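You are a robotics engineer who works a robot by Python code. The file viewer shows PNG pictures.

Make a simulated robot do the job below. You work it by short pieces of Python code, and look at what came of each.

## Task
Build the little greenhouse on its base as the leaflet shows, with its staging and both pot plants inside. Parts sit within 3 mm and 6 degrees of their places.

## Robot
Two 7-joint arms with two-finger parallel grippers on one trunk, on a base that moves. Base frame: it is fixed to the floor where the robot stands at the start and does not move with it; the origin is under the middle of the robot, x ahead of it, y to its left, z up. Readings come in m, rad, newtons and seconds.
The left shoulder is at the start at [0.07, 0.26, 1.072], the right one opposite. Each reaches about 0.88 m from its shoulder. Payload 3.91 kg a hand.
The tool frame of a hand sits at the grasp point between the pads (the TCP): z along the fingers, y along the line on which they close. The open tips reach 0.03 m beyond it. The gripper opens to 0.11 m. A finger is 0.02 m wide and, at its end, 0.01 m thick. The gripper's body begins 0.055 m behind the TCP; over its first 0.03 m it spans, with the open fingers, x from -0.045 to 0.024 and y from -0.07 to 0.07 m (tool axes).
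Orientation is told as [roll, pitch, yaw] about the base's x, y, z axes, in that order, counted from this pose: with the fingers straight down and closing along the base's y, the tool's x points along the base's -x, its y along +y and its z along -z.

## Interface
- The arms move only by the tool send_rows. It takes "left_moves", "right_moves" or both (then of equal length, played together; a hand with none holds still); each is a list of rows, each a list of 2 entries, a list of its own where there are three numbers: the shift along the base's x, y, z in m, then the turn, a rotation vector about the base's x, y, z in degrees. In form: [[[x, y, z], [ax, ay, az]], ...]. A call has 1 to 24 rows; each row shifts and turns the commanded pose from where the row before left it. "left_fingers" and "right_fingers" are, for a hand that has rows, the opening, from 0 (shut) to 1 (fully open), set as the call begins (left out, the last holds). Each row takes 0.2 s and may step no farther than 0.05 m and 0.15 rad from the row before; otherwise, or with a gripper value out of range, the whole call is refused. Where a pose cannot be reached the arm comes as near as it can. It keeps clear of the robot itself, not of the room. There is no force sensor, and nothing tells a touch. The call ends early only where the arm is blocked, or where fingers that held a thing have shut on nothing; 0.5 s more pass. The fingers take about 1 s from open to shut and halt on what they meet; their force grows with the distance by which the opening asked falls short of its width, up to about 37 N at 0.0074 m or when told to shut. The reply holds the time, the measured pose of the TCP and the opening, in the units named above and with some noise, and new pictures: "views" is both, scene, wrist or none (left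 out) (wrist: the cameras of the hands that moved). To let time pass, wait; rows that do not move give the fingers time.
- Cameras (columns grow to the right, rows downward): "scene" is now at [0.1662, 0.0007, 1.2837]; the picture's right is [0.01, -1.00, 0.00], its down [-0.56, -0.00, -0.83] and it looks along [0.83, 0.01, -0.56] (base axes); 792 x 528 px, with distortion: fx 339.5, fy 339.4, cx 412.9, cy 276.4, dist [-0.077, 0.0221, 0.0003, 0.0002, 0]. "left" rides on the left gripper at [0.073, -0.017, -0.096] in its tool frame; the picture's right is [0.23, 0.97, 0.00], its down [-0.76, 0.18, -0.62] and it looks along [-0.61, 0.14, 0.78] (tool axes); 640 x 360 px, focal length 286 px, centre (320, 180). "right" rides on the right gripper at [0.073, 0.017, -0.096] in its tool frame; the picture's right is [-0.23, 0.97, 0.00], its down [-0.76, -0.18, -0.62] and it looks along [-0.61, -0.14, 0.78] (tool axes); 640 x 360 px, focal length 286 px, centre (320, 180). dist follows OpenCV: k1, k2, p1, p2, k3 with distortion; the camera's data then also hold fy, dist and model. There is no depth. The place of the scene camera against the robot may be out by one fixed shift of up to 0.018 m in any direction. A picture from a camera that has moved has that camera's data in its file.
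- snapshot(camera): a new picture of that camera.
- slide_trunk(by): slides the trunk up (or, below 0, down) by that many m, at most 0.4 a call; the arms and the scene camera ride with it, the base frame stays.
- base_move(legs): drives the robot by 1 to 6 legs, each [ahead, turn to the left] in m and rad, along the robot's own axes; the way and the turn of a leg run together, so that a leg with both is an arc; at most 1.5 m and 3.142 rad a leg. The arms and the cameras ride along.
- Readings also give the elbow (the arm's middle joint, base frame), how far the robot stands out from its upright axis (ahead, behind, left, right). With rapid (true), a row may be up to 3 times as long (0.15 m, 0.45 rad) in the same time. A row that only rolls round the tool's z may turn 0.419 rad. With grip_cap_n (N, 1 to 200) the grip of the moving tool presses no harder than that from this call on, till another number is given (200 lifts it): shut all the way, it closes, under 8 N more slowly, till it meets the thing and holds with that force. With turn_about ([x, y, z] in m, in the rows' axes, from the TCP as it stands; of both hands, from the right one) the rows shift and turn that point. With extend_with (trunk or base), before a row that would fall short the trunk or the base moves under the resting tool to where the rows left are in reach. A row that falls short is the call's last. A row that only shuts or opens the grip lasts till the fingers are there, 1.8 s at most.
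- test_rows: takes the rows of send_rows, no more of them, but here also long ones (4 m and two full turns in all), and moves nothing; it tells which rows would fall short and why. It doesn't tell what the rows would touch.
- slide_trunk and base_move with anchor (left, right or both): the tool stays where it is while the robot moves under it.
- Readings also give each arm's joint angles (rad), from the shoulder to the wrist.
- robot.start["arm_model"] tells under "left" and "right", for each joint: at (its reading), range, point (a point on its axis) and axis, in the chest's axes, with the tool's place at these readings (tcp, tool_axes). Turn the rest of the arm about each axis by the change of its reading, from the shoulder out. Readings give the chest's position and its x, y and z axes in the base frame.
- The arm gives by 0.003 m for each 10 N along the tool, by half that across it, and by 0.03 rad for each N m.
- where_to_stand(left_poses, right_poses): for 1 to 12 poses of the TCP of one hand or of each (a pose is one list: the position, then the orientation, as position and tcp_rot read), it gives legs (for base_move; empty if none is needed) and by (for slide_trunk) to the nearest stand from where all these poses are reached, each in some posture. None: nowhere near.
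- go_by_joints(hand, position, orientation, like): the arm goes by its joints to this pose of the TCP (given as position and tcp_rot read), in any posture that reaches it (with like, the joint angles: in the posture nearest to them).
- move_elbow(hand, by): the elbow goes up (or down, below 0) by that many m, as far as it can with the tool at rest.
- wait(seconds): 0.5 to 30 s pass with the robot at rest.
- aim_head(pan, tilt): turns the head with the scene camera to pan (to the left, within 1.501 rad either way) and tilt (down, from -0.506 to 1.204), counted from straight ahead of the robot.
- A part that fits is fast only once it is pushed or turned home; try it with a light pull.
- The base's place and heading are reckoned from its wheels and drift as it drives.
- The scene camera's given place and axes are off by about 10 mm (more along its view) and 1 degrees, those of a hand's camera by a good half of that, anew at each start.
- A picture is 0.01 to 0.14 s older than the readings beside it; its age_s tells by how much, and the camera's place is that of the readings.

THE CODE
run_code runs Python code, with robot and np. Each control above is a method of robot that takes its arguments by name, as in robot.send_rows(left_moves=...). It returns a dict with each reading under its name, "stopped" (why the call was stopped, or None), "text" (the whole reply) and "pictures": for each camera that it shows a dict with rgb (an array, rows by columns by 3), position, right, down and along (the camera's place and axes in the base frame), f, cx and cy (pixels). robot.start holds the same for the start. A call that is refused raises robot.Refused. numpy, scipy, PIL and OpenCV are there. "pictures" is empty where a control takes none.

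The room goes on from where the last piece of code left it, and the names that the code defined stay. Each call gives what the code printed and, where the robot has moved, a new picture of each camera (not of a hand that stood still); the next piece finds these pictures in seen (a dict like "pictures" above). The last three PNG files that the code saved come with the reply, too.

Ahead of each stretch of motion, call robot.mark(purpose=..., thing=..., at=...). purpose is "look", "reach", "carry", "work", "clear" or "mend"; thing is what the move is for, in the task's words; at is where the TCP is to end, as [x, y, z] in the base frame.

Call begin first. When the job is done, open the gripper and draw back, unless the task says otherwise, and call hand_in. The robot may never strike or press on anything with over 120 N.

Request:
begin()

```text
The code runs in /workdir/runs/start0.
t: 0.0
left_position: [0.5883, 0.2175, 1.0667]
left_tcp_rot: [-0.001, 0.0, 0.001]
left_opening: 0.1098
left_joint angles: [2.295, 0.23, -2.187, 1.234, -1.461, 0.791, 2.393]
left_elbow: [0.3605, 0.3221, 1.3058]
right_position: [0.3521, -0.1604, 1.0033]
right_tcp_rot: [0.003, 0.0, 0.002]
right_opening: 0.11
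right_joint angles: [2.178, 0.482, -1.508, 2.388, -1.381, 0.613, -2.728]
right_elbow: [0.3553, -0.4067, 1.2747]
trunk travel left (down, up): [-0.582, 0.358]
robot x, y, heading: [0.0014, -0.0015, 0.001]
stands out: [0.643, 0.284, 0.405, 0.474]
chest position: [-0.0008, 0.0009, 1.0725]
chest axes: [[1.0, 0.0, -0.0002], [0.0, 1.0, 0.0], [0.0002, 0.0, 1.0]]
head pan, tilt: [0.007, 0.593]
at 0 s; pictures: scene, right, left
```

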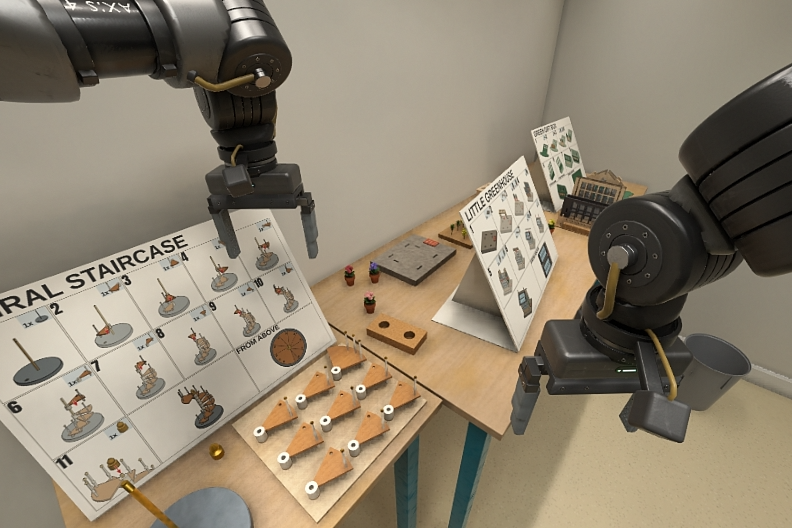

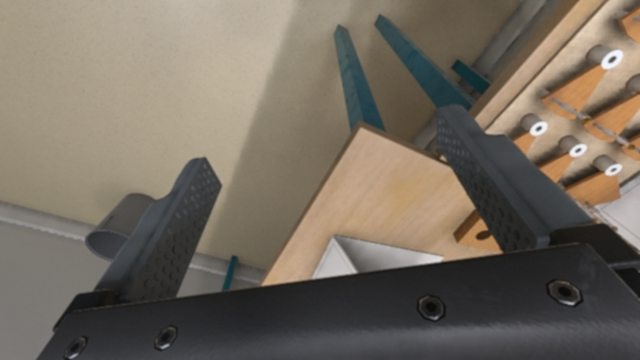

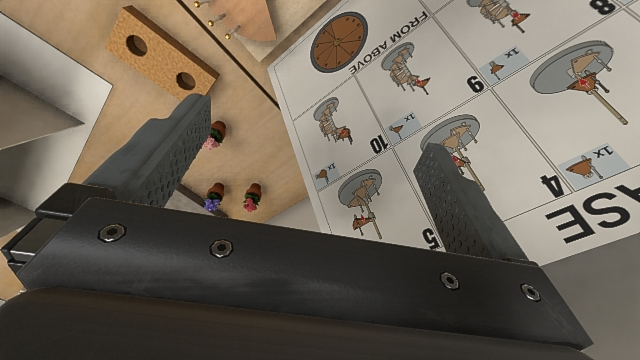

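```python
import cv2, json
from PIL import Image
s=robot.start
print(s.keys())
print(s['arm_model'])
p=s['pictures']['scene']
print({k:v for k,v in p.items() if k!='rgb'})
def crop(p,box,sc,name):
    im=Image.fromarray(p['rgb'] if isinstance(p,dict) else p).crop(box)
    im=im.resize((int(im.width*sc),int(im.height*sc)),Image.LANCZOS); im.save(name)
crop(p,(320,100,680,400),3.5,'a.png')
print([m for m in dir(robot) if not m.startswith('_')])
```

```text
dict_keys(['stopped', 'text', 't', 'left_position', 'left_tcp_rot', 'left_opening', 'left_joint angles', 'left_elbow', 'right_position', 'right_tcp_rot', 'right_opening', 'right_joint angles', 'right_elbow', 'trunk travel left (down, up)', 'robot x, y, heading', 'stands out', 'chest position', 'chest axes', 'head pan, tilt', 'pictures', 'arm_model'])
{'left': {'at': [2.29511, 0.23091, -2.18637, 1.23308, -1.45997, 0.79081, 2.39215], 'range': [[-1.15192, 2.96706], [-0.40143, 2.56563], [-2.56563, 2.56563], [0.03491, 2.51327], [-1.46608, 1.46608], [-2.00713, 2.00713], [-3.00197, 3.00197]], 'point': [[0.0698, 0.1878, 0.0001], [0.0698, 0.2602, 0.0001], [0.1526, 0.2861, 0.0733], [0.3619, 0.3221, 0.2346], [0.5483, 0.1806, 0.2387], [0.5887, 0.2181, 0.1842], [0.5887, 0.2181, 0.1292]], 'axis': [[0.0, -1.0, 0.0], [-0.6627, 0.0, 0.7488], [-0.729, -0.2289, -0.6452], [0.4421, 0.5621, -0.699], [-0.5146, -0.4792, -0.711], [-0.6812, 0.7321, -0.0003], [-0.0002, 0.0002, 1.0]], 'slides': [False, False, False, False, False, False, False], 'tcp': [0.5887, 0.2181, -0.0058], 'tool_axes': [[-1.0, -0.0001, -0.0002], [-0.0001, 1.0, -0.0002], [0.0002, -0.0002, -1.0]]}, 'right': {'at': [2.17869, 0.48119, -1.50727, 2.38744, -1.38108, 0.61331, -2.7276], 'range': [[-1.15192, 2.96706], [-0.40143, 2.56563], [-2.56563, 2.56563], [0.03491, 2.51327], [-1.46608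, 1.46608], [-2.00713, 2.00713], [-3.00197, 3.00197]], 'point': [[0.0698, -0.1878, 0.0001], [0.0698, -0.2601, 0.0001], [0.1524, -0.3127, 0.0576], [0.3558, -0.4078, 0.2015], [0.3104, -0.1788, 0.184], [0.3513, -0.1607, 0.1206], [0.3513, -0.1606, 0.0656]], 'axis': [[0.0, -1.0, 0.0], [0.5712, 0.0, -0.8208], [0.7276, -0.4628, 0.5064], [-0.5942, -0.0563, 0.8023], [0.748, 0.3279, 0.577], [-0.4023, 0.9155, 0.0013], [0.0011, 0.0019, -1.0]], 'slides': [False, False, False, False, False, False, False], 'tcp': [0.3515, -0.1604, -0.0694], 'tool_axes': [[-1.0, 0.0, -0.0011], [0.0, 1.0, 0.0019], [0.0011, 0.0019, -1.0]]}}
{'position': array([1.6620e-01, 7.0000e-04, 1.2837e+00]), 'right': array([ 0.0064, -1.    ,  0.    ]), 'down': array([-0.5592, -0.0036, -0.829 ]), 'along': array([ 0.829 ,  0.0053, -0.5592]), 'f': 339.5, 'cx': 412.9, 'cy': 276.4, 'fy': 339.4, 'dist': array([-0.077 ,  0.0221,  0.0003,  0.0002,  0.    ]), 'model': 'radial', 'age_s': 0.052}
['Refused', 'start']
at 0 s; pictures: a.png
```

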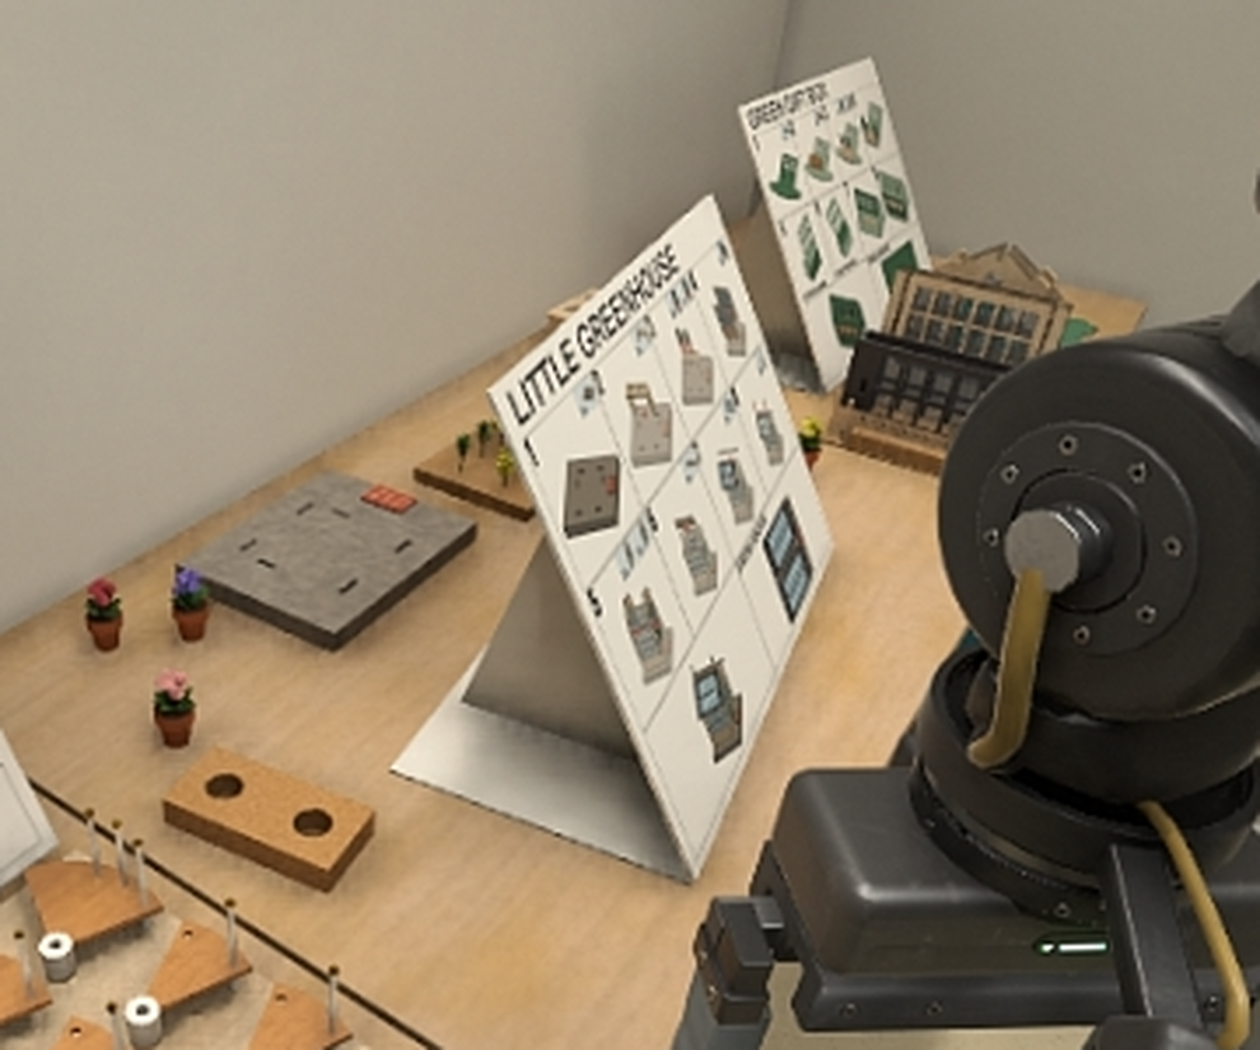

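```python
def ray(p,u,v):
    f=p['f']; fy=p.get('fy',f)
    if p.get('dist') is not None:
        K=np.array([[f,0,p['cx']],[0,fy,p['cy']],[0,0,1.]])
        x,y=cv2.undistortPointsIter(np.array([[[u,v]]],float),K,np.array(p['dist'],float),None,None,(3,50,1e-9))[0,0]
    else: x=(u-p['cx'])/f; y=(v-p['cy'])/fy
    d=np.array(p['along'])+x*np.array(p['right'])+y*np.array(p['down'])
    return np.array(p['position'],float), d/np.linalg.norm(d)
def onz(p,u,v,z):
    o,d=ray(p,u,v); return o+d*(z-o[2])/d[2]
def proj(p,P):
    P=np.atleast_2d(P)-np.array(p['position'])
    x=P@np.array(p['right'])/(P@np.array(p['along'])); y=P@np.array(p['down'])/(P@np.array(p['along']))
    if p.get('dist') is not None:
        k1,k2,p1,p2,k3=p['dist']; r2=x*x+y*y; g=1+k1*r2+k2*r2**2+k3*r2**3
        x,y=x*g+2*p1*x*y+p2*(r2+2*x*x), y*g+p1*(r2+2*y*y)+2*p2*x*y
    return np.stack([p['cx']+p['f']*x,p['cy']+p.get('fy',p['f'])*y],1)
def tri(obs):
    A=np.zeros((3,3));b=np.zeros(3);R=[]
    for p,u,v in obs:
        o,d=ray(p,u,v);M=np.eye(3)-np.outer(d,d);A+=M;b+=M@o;R.append((o,M))
    X=np.linalg.solve(A,b)
    return X,[round(float(np.linalg.norm(M@(X-o))),4) for o,M in R]
np.set_printoptions(precision=4,suppress=True)
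P0=s['pictures']
print(tri([(P0['scene'],501,435),(P0['right'],360,122)]))
print(tri([(P0['scene'],409.5,334.5),(P0['left'],136,46)]))
print(tri([(P0['scene'],384,324.5),(P0['left'],186,80)]))
for n,uv in dict(corner=(501,435),edge=(540,343),farcorner=(647,187),backfar=(530,165),back=(320,282),leafl=(518,351),leafr=(558,255),base=(415,284),rack=(560,226)).items(): print(n,onz(P0['scene'],*uv,0.75))
print(onz(P0['scene'],700,405,0),onz(P0['scene'],790,400,0),onz(P0['scene'],745,378,0))
```

```text
(array([ 0.4469, -0.1327,  0.797 ]), [0.006, 0.006])
(array([0.6473, 0.014 , 0.8176]), [0.0055, 0.0055])
(array([0.6745, 0.0665, 0.8183]), [0.0062, 0.0062])
corner [ 0.4815 -0.1454  0.75  ]
edge [ 0.6972 -0.2755  0.75  ]
farcorner [ 1.7516 -1.1401  0.75  ]
backfar [ 2.0903 -0.6501  0.75  ]
back [0.9281 0.262  0.75  ]
leafl [ 0.6737 -0.2207  0.75  ]
leafr [ 1.081  -0.4504  0.75  ]
base [ 0.9204 -0.0002  0.75  ]
rack [ 1.2926 -0.5332  0.75  ]
[ 1.0472 -1.2804  0.    ] [ 1.0671 -1.7236  0.    ] [ 1.1926 -1.6153  0.    ]
at 0 s; pictures: none, as the robot has not moved
```

```python
def topview(p,z,x0,x1,y0,y1,res,name=None,T=None,grid=0.1):
    # image: up=+x, left=+y ; T=(ox,oy,th) optional local frame
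    xs=np.arange(x1,x0,-res); ys=np.arange(y1,y0,-res)
    X,Y=np.meshgrid(xs,ys,indexing='ij')
    if T is not None:
        c,s_=np.cos(T[2]),np.sin(T[2]); Xw=T[0]+c*X-s_*Y; Yw=T[1]+s_*X+c*Y
    else: Xw,Yw=X,Y
    P=np.stack([Xw.ravel(),Yw.ravel(),np.full(X.size,z)],1)
    uv=proj(p,P); dep=(P-np.array(p['position']))@np.array(p['along'])
    nr=np.linalg.norm(P-np.array(p['position']),axis=1)
    uv[dep/nr<0.45]=-10
    im=cv2.remap(np.ascontiguousarray(p['rgb']),uv[:,0].reshape(X.shape).astype('f4'),uv[:,1].reshape(X.shape).astype('f4'),cv2.INTER_CUBIC)
    if grid:
        for gx in np.arange(np.ceil(x0/grid)*grid,x1,grid):
            r=int(round((x1-gx)/res)); cv2.line(im,(0,r),(12,r),(255,255,0),1); cv2.putText(im,'%.2f'%gx,(14,r+4),0,0.4,(255,255,0),1)
            for gy in np.arange(np.ceil(y0/grid)*grid,y1,grid):
                cv2.circle(im,(int(round((y1-gy)/res)),r),1,(0,255,255),-1)
        for gy in np.arange(np.ceil(y0/grid)*grid,y1,grid):
            c_=int(round((y1-gy)/res)); cv2.line(im,(c_,0),(c_,12),(255,255,0),1); cv2.putText(im,'%.2f'%gy,(c_-15,24),0,0.4,(255,255,0),1)
    if name: Image.fromarray(im).save(name)
    return im
topview(P0['scene'],0.79,0,2.1,-1.4,0.9,0.002,'a.png');
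topview(P0['right'],0.0,-0.8,2.1,-2.2,0.9,0.003,'b.png',grid=0.2);
```

```text
at 0 s; pictures: a.png, b.png
```

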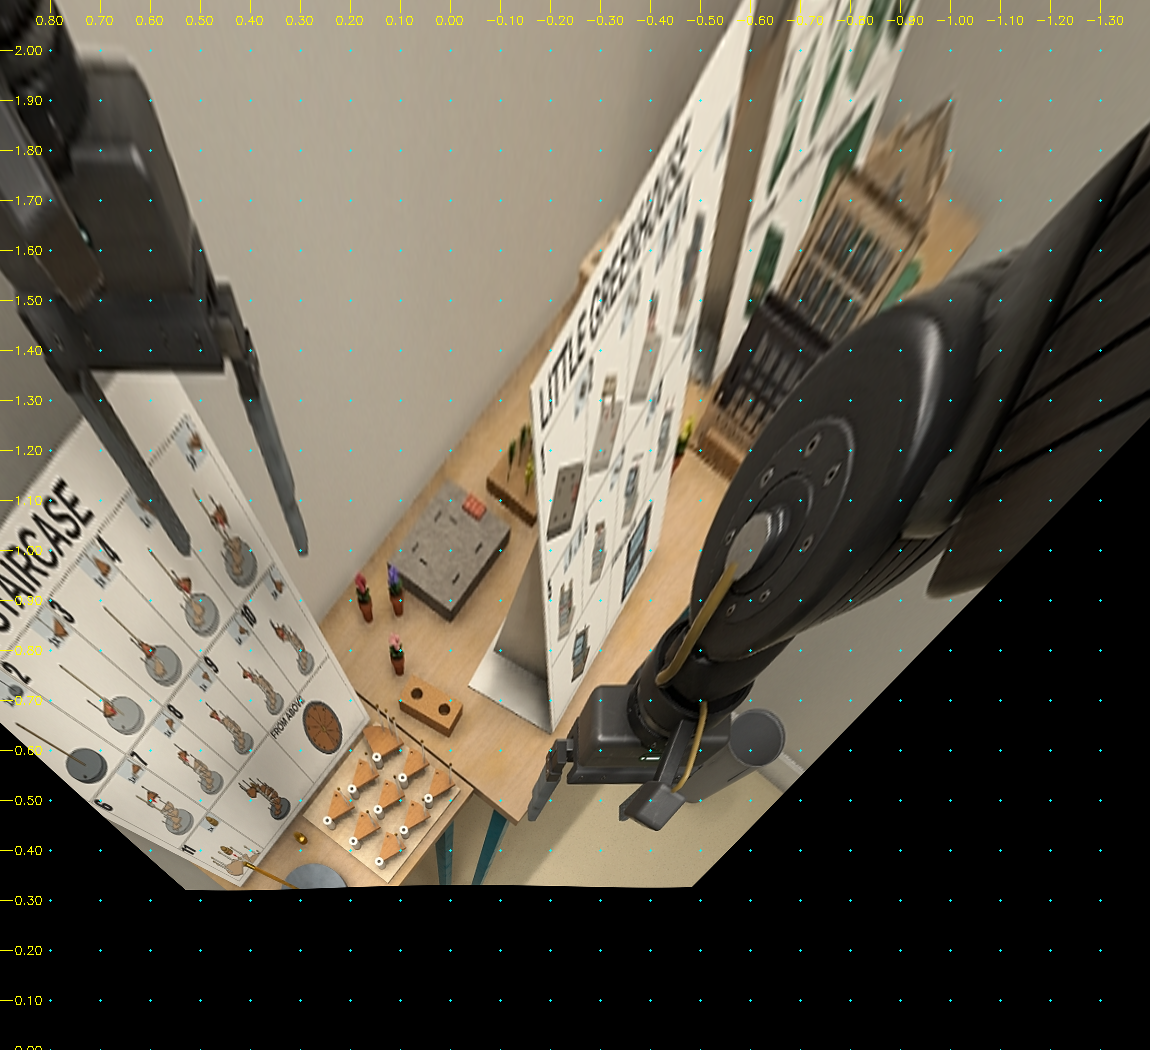

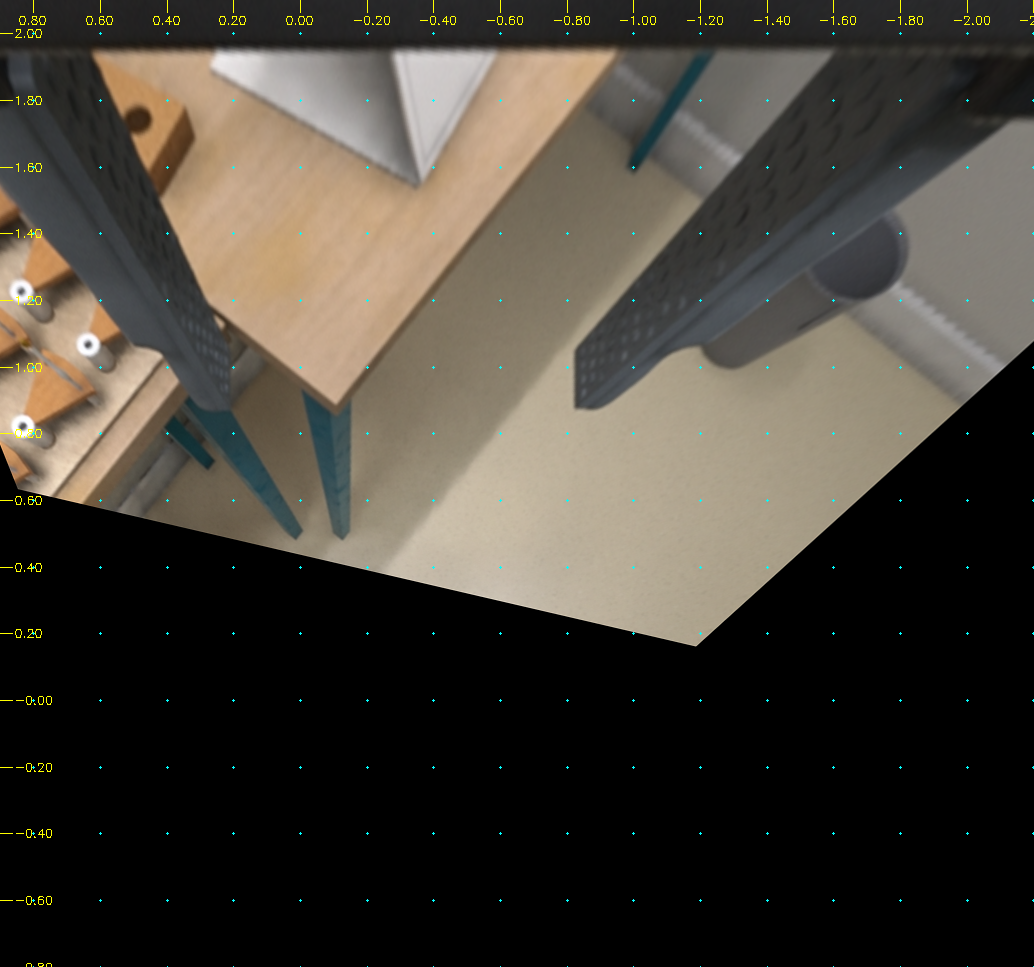

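```python
robot.mark(purpose="reach",thing="greenhouse kit on the table",at=[0.352,-0.16,1.223])
r=robot.slide_trunk(by=0.22)
print(r['text'])
```

```text
t: 3.2
left_position: [0.5898, 0.2182, 1.2849]
left_tcp_rot: [-0.001, 0.0, 0.001]
left_opening: 0.1098
left_joint angles: [2.295, 0.23, -2.187, 1.234, -1.457, 0.791, 2.395]
left_elbow: [0.3636, 0.3221, 1.5243]
right_position: [0.3532, -0.1605, 1.2214]
right_tcp_rot: [0.003, 0.0, 0.002]
right_opening: 0.11
right_joint angles: [2.178, 0.48, -1.508, 2.386, -1.382, 0.613, -2.73]
right_elbow: [0.3548, -0.4104, 1.4934]
trunk travel left (down, up): [-0.802, 0.138]
robot x, y, heading: [0.0014, -0.0015, 0.001]
stands out: [0.644, 0.284, 0.405, 0.473]
chest position: [-0.0, 0.0004, 1.292]
chest axes: [[1.0, 0.0, -0.0005], [0.0, 1.0, 0.0], [0.0005, 0.0, 1.0]]
head pan, tilt: [0.007, 0.593]
at 3 s; pictures: scene, right, left
```

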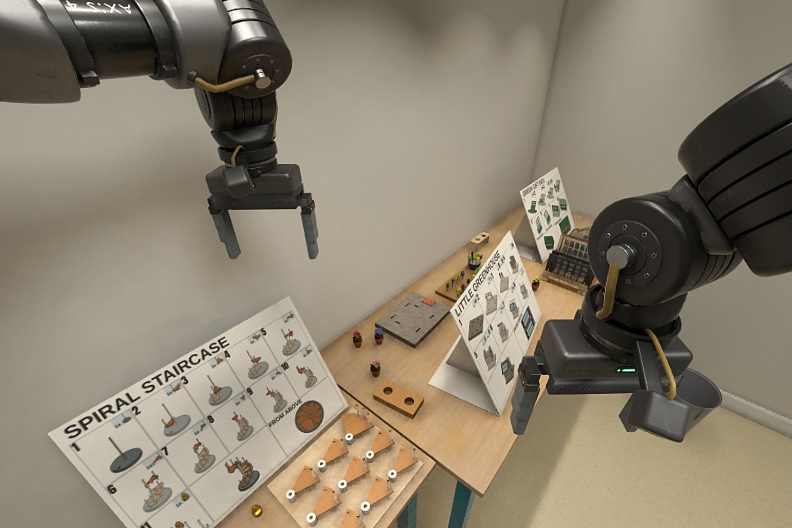

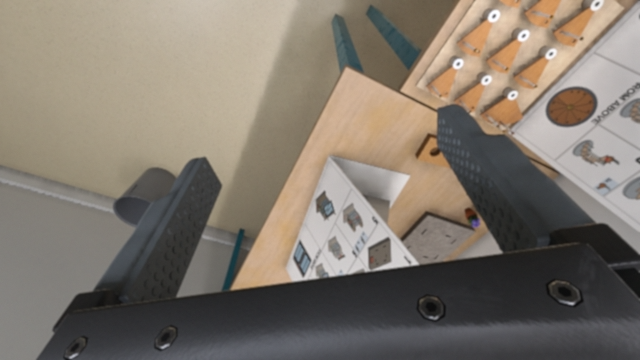

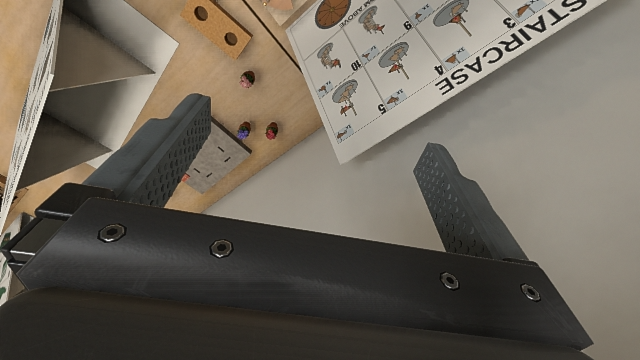

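```python
P1=dict(seen)
a,b=P0['scene'],P1['scene']
for n,(u0,u1) in dict(corner=((501,435),(481,494)),leafTL=((459.5,211),(450,310.5)),leafTR=((523,156),(509.5,230)),leafBL=((518.5,352),(500,415)),foot=((432,319.5),(428.5,383.5)),stairTR=((269,209),(289,296))).items():
    print(n,tri([(a,*u0),(b,*u1)]))
crop(b,(330,150,630,430),4,'a.png')
```

```text
corner (array([ 0.4669, -0.1355,  0.7769]), [0.0028, 0.0028])
leafTL (array([ 0.7065, -0.0737,  1.0542]), [0.0015, 0.0015])
leafTR (array([ 1.0837, -0.2848,  1.053 ]), [0.0017, 0.0017])
leafBL (array([ 0.6468, -0.2081,  0.7764]), [0.0022, 0.0022])
foot (array([ 0.7343, -0.0369,  0.7858]), [0.0009, 0.0009])
stairTR (array([0.7988, 0.2968, 1.0196]), [0.0015, 0.0015])
at 3 s; pictures: a.png
```

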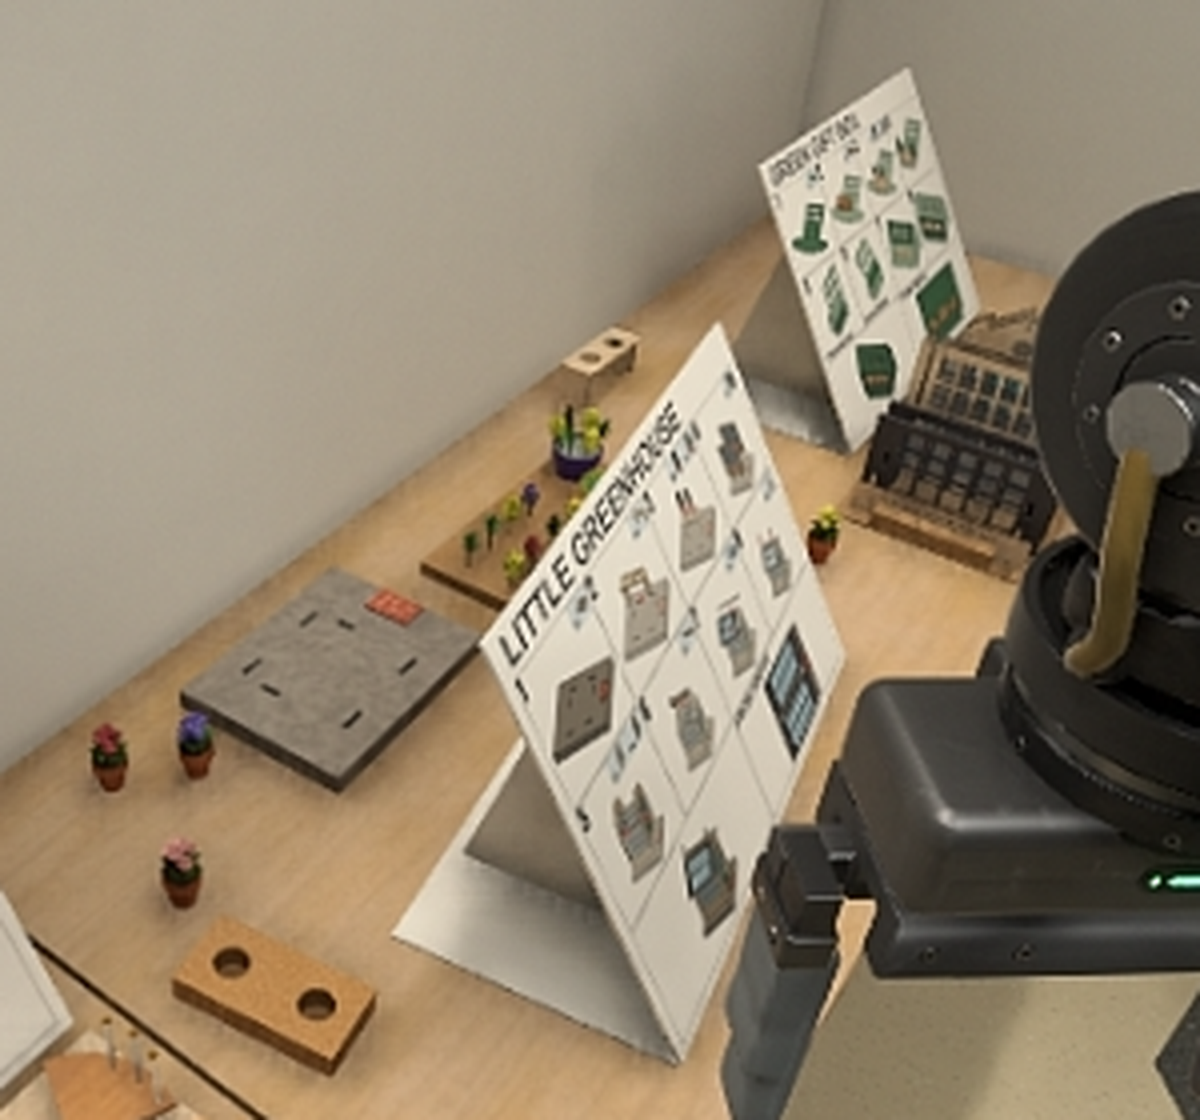

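```python
T0=(0.467,-0.1355,np.radians(52))
topview(P1['scene'],0.78,-0.3,0.8,-1.7,0.4,0.0015,'a.png',T=T0);
topview(P1['right'],0.0,-1.3,0.8,-1.9,0.9,0.003,'b.png',T=T0,grid=0.2);
def uv(P):
    d=np.array(P[:2])-T0[:2]; return np.array([d@[np.sin(T0[2]),-np.cos(T0[2])],d@[np.cos(T0[2]),np.sin(T0[2])]])
print(uv(onz(b,480,238,0.83)),uv(onz(b,536,289,0.78)),uv(onz(b,413,318,0.80)),uv(onz(b,563,286,0.78)))
```

```text
[0.8698 0.4987] [0.7335 0.1849] [0.3136 0.424 ] [0.8149 0.1119]
at 3 s; pictures: a.png, b.png
```

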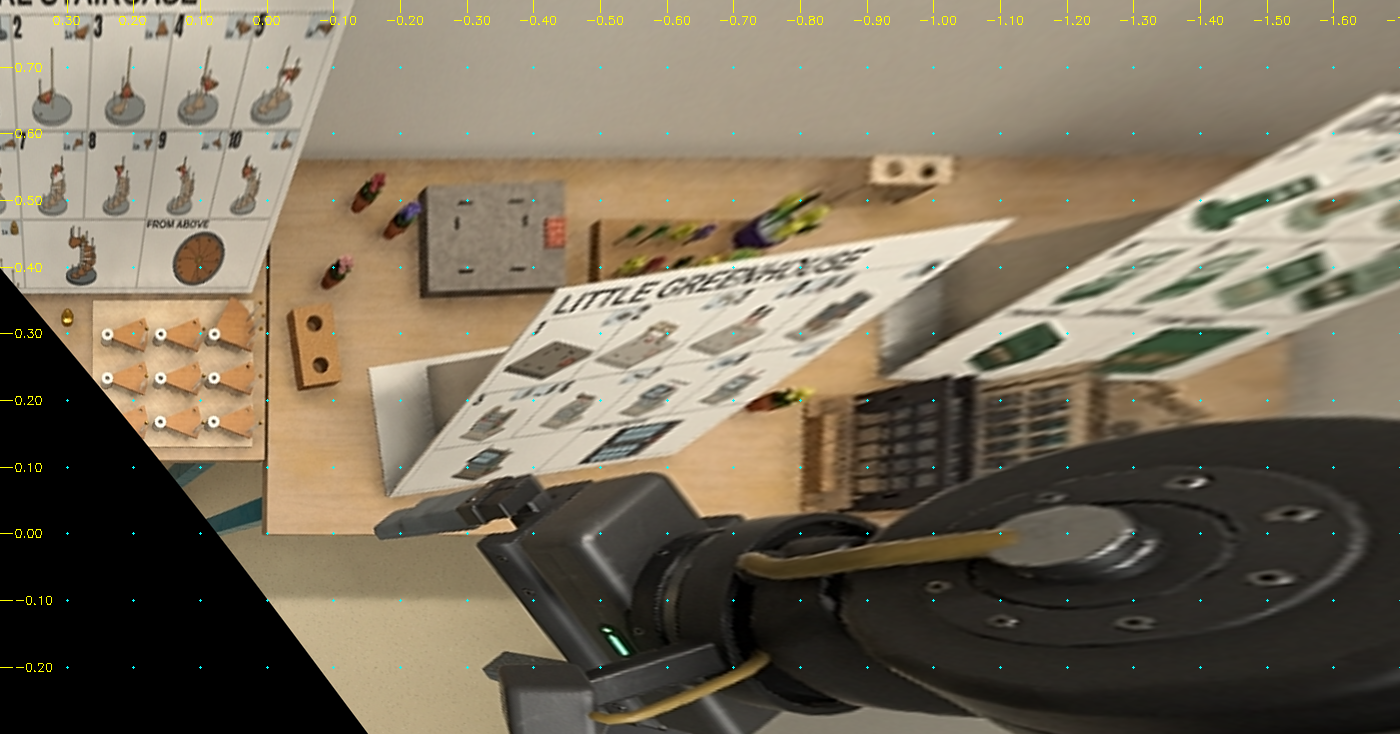

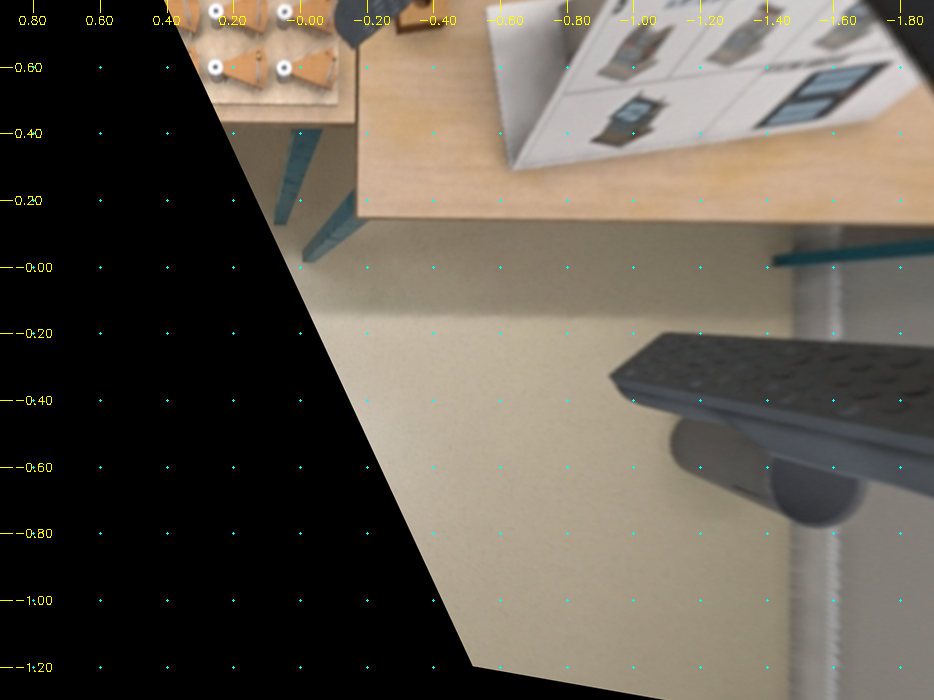

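```python
def W(u,v,z=None):
    p=np.array(T0[:2])+u*np.array([np.sin(T0[2]),-np.cos(T0[2])])+v*np.array([np.cos(T0[2]),np.sin(T0[2])])
    return p if z is None else np.array([p[0],p[1],z])
robot.mark(purpose="reach",thing="greenhouse kit and its leaflet",at=list(map(float,W(0.38,0.255,1.285))))
r=robot.base_move(legs=[[0,float(np.radians(-83))],[1.1*np.pi/4,np.pi/4],[0.10,0],[0.17*np.pi/2,np.pi/2]])
print(r['text']); print(uv(r['robot x, y, heading']))
```

```text
t: 9.2
left_position: [0.6255, -0.0475, 1.2849]
left_tcp_rot: [0.001, 0.0, -0.43]
left_opening: 0.1098
left_joint angles: [2.295, 0.23, -2.189, 1.232, -1.459, 0.792, 2.391]
left_elbow: [0.463, 0.1402, 1.527]
right_position: [0.2523, -0.2929, 1.2218]
right_tcp_rot: [0.002, -0.002, -0.431]
right_opening: 0.11
right_joint angles: [2.178, 0.48, -1.506, 2.386, -1.381, 0.614, -2.728]
right_elbow: [0.1551, -0.5165, 1.4924]
trunk travel left (down, up): [-0.802, 0.138]
robot x, y, heading: [-0.0002, -0.0017, -0.431]
stands out: [0.643, 0.284, 0.405, 0.473]
chest position: [-0.0005, 0.0003, 1.2921]
chest axes: [[0.9089, -0.4171, -0.0002], [0.4171, 0.9089, 0.0], [0.0002, -0.0001, 1.0]]
head pan, tilt: [0.007, 0.593]
stopped in leg 1: the robot was blocked (the scanner: something stands in the base's way); the commanded pose is now the measured one
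[-0.4505 -0.1822]
at 9 s; pictures: scene, right, left
```

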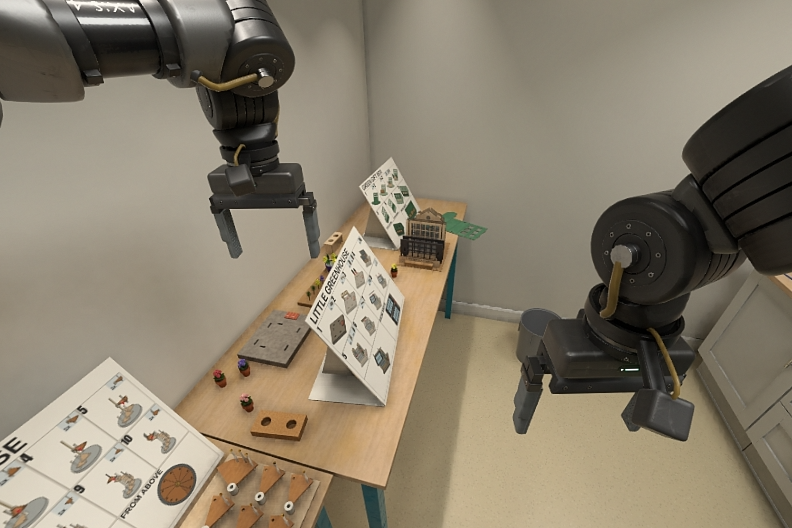

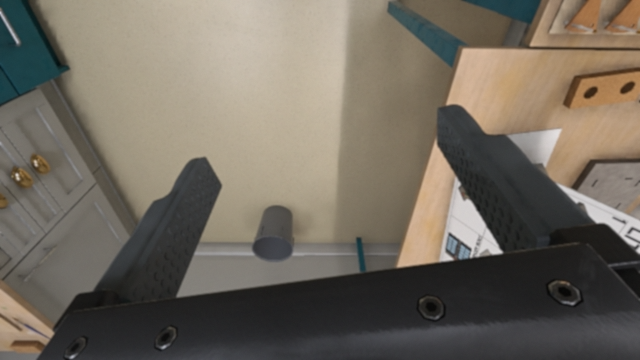

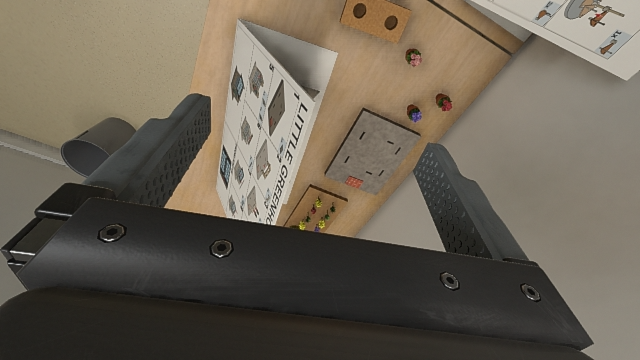

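```python
P2=dict(seen)
robot.mark(purpose="look",thing="floor round the robot's base",at=list(r['left_position']))
r1=robot.aim_head(pan=1.5,tilt=1.2); PL=r1['pictures']['scene']; Image.fromarray(PL['rgb']).save('a.png')
topview(P2['right'],0.0,-1.9,0.8,-1.9,0.9,0.003,'b.png',T=T0,grid=0.2);
```

```text
at 11 s; pictures: scene, a.png, b.png
```

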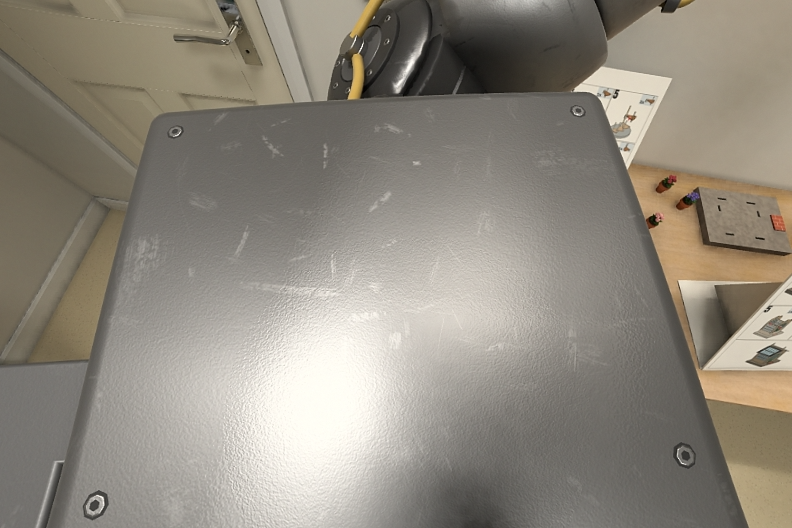

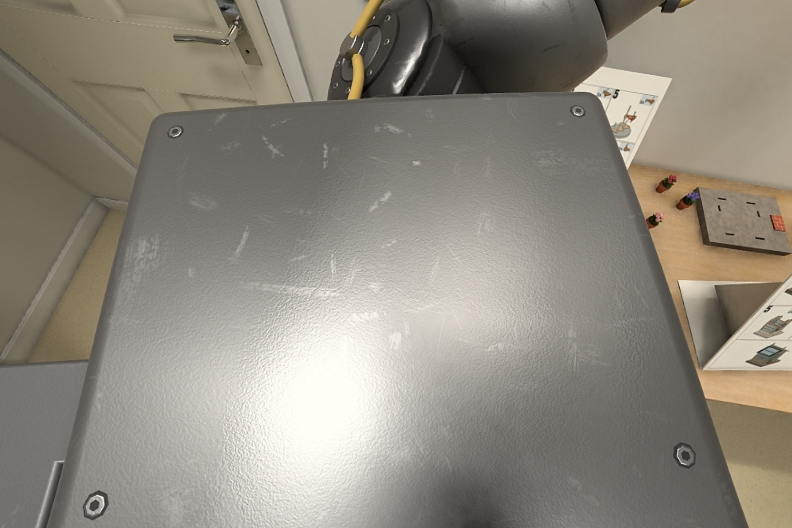

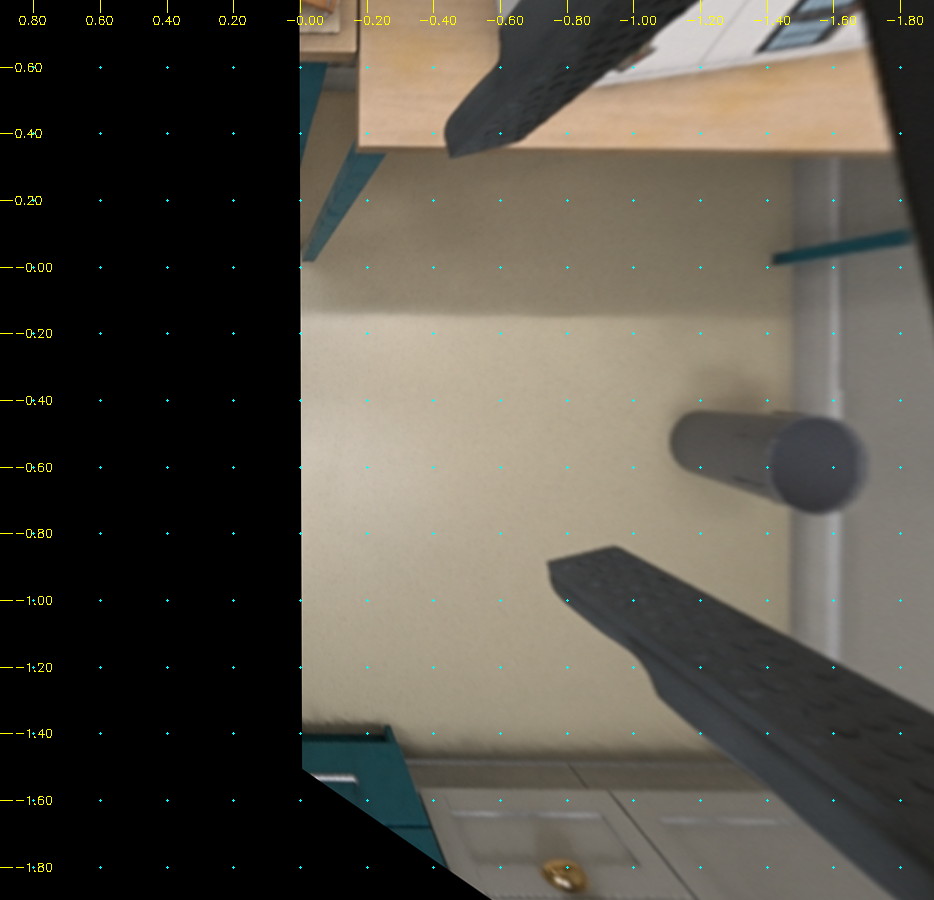

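```python
r1=robot.aim_head(pan=0.0,tilt=1.2); PD=r1['pictures']['scene']; print(PD['position'])
topview(PD,0.0,-1.5,0.8,-1.0,1.5,0.003,'b.png',T=T0,grid=0.2);
topview(PL,0.0,-1.5,1.0,-1.0,2.5,0.003,'a.png',T=T0,grid=0.2);
```

```text
[ 0.1073 -0.0491  1.4456]
at 13 s; pictures: scene, b.png, a.png
```

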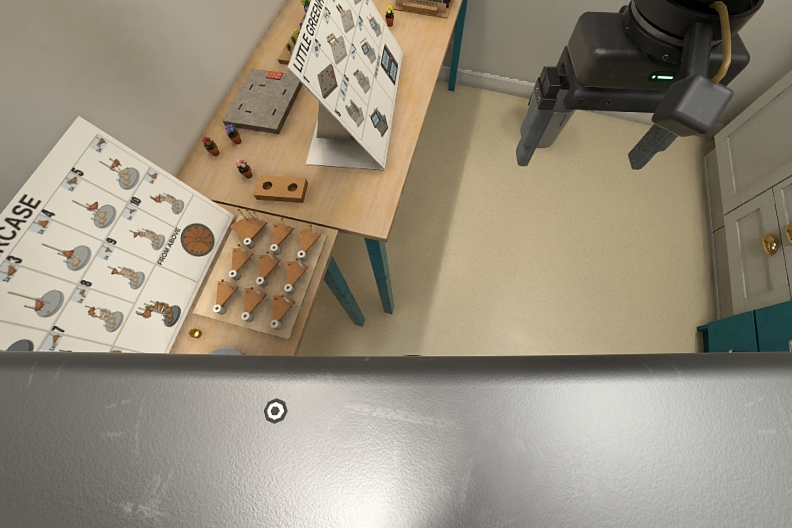

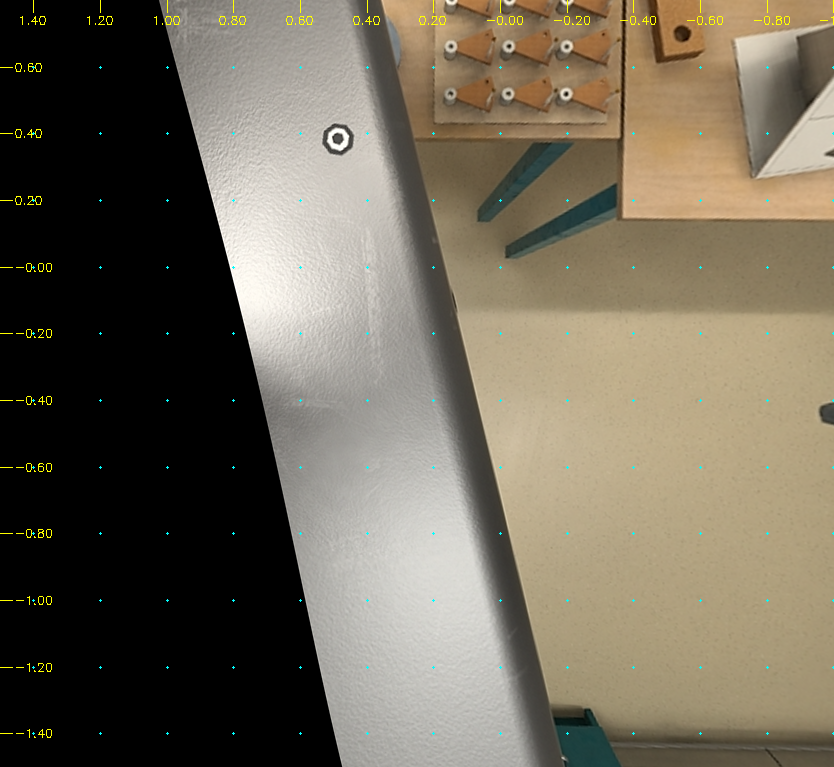

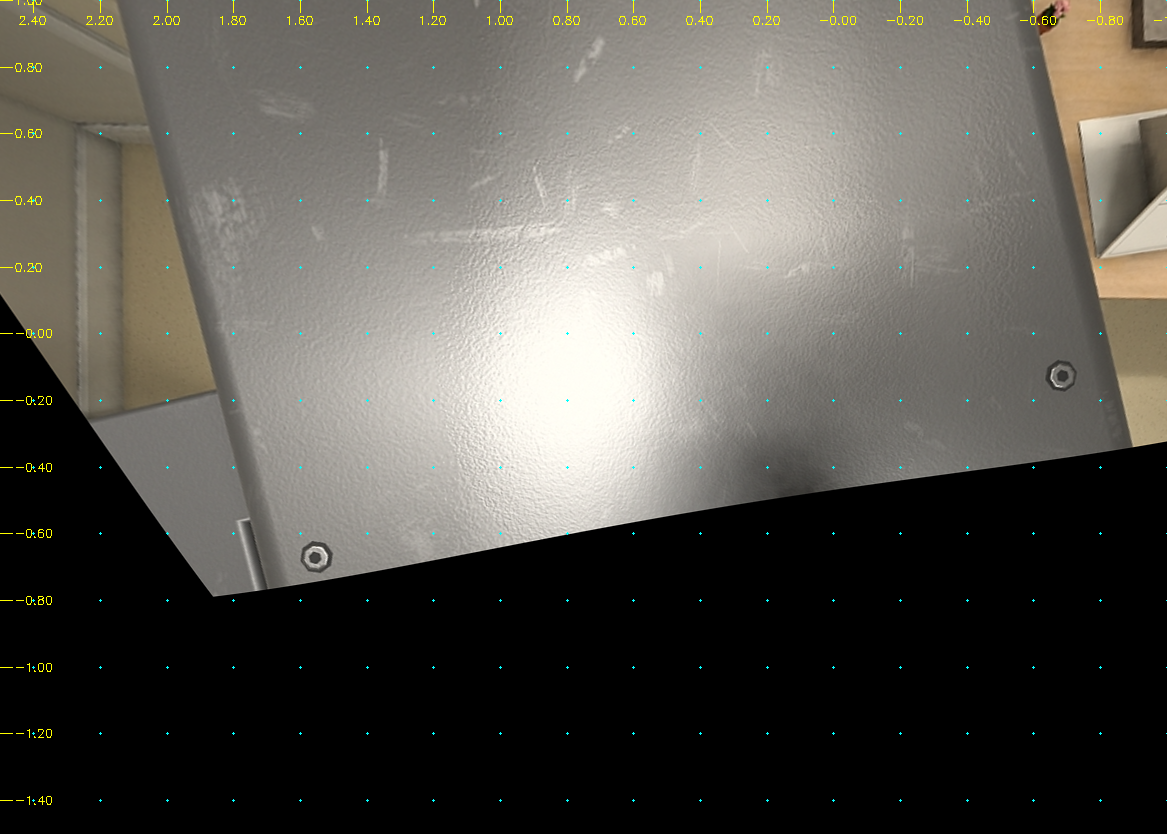

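```python
print(uv(onz(P0['scene'],62,510,0.78)))
robot.mark(purpose="reach",thing="greenhouse kit and its leaflet",at=list(map(float,W(0.38,0.255,1.285))))
r=robot.base_move(legs=[[-0.2,0.15],[0,float(np.radians(-57))],[1.45*np.radians(35),float(np.radians(35))],[0.24,0],[0.17*np.pi/2,np.pi/2]])
print(r['text']); print(uv(r['robot x, y, heading']))
```

```text
[-0.4763  0.4075]
t: 27.3
left_position: [0.9215, -0.134, 1.2856]
left_tcp_rot: [0.001, -0.001, 0.954]
left_opening: 0.1098
left_joint angles: [2.293, 0.232, -2.183, 1.232, -1.464, 0.789, 2.389]
left_elbow: [0.706, -0.2591, 1.5256]
right_position: [1.0917, -0.5474, 1.2219]
right_tcp_rot: [0.002, 0.001, 0.954]
right_opening: 0.11
right_joint angles: [2.176, 0.48, -1.506, 2.386, -1.382, 0.613, -2.728]
right_elbow: [1.2983, -0.6855, 1.4942]
trunk travel left (down, up): [-0.802, 0.138]
robot x, y, heading: [0.7587, -0.7406, 0.957]
stands out: [0.643, 0.284, 0.406, 0.472]
chest position: [0.7592, -0.74, 1.2914]
chest axes: [[0.5776, 0.8163, -0.0004], [-0.8163, 0.5776, -0.0004], [-0.0001, 0.0005, 1.0]]
head pan, tilt: [0.002, 1.201]
cut short: leg 5
[ 0.6024 -0.2972]
at 27 s; pictures: scene, right, left
```

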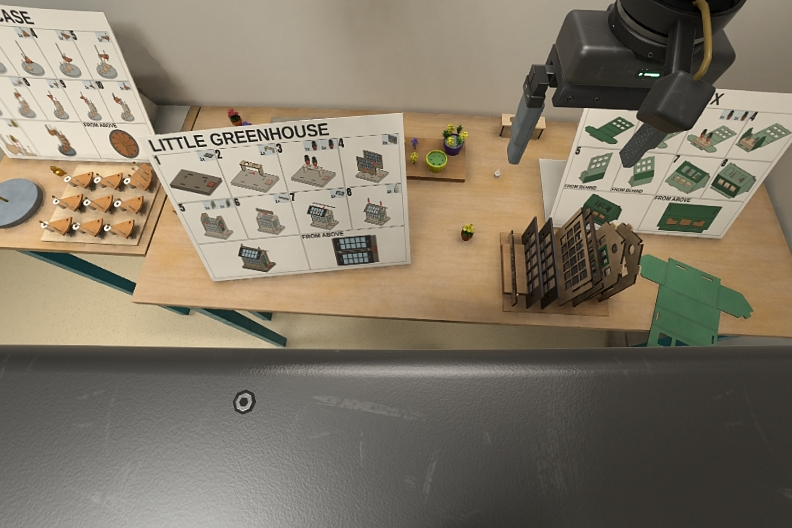

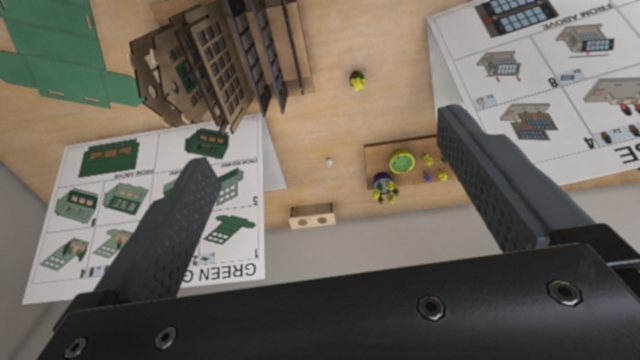

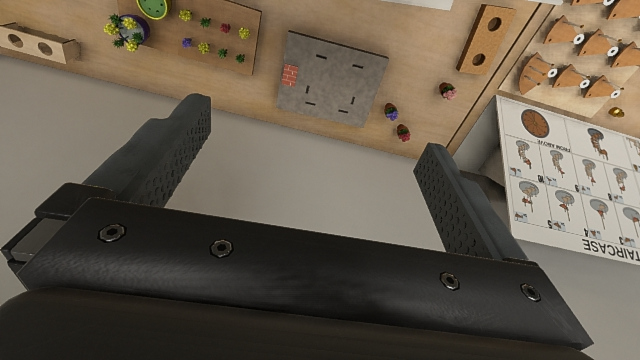

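```python
def snap(cam,n=6):
    acc=None;ps=[]
    for i in range(n):
        q=robot.snapshot(camera=cam); p=q['pictures'][cam]; ps.append(p)
    p=dict(ps[-1]); p['rgb']=np.clip(np.mean([x['rgb'].astype(float) for x in ps],0)+0.5,0,255).astype('u1')
    for k in ('position','right','down','along'): p[k]=np.mean([x[k] for x in ps],0)
    p['read']={k:v for k,v in q.items() if k!='pictures'}
    return p
P3={c:snap(c) for c in ('scene','left','right')}
crop(P3['scene'],(140,105,420,285),5,'a.png')
crop(P3['scene'],(440,100,680,330),5,'b.png')
crop(P3['left'],(0,0,540,160),3,'c.png')
print(P3['scene']['read']['text'])
```

```text
taken
at 27 s; pictures: a.png, b.png, c.png
```

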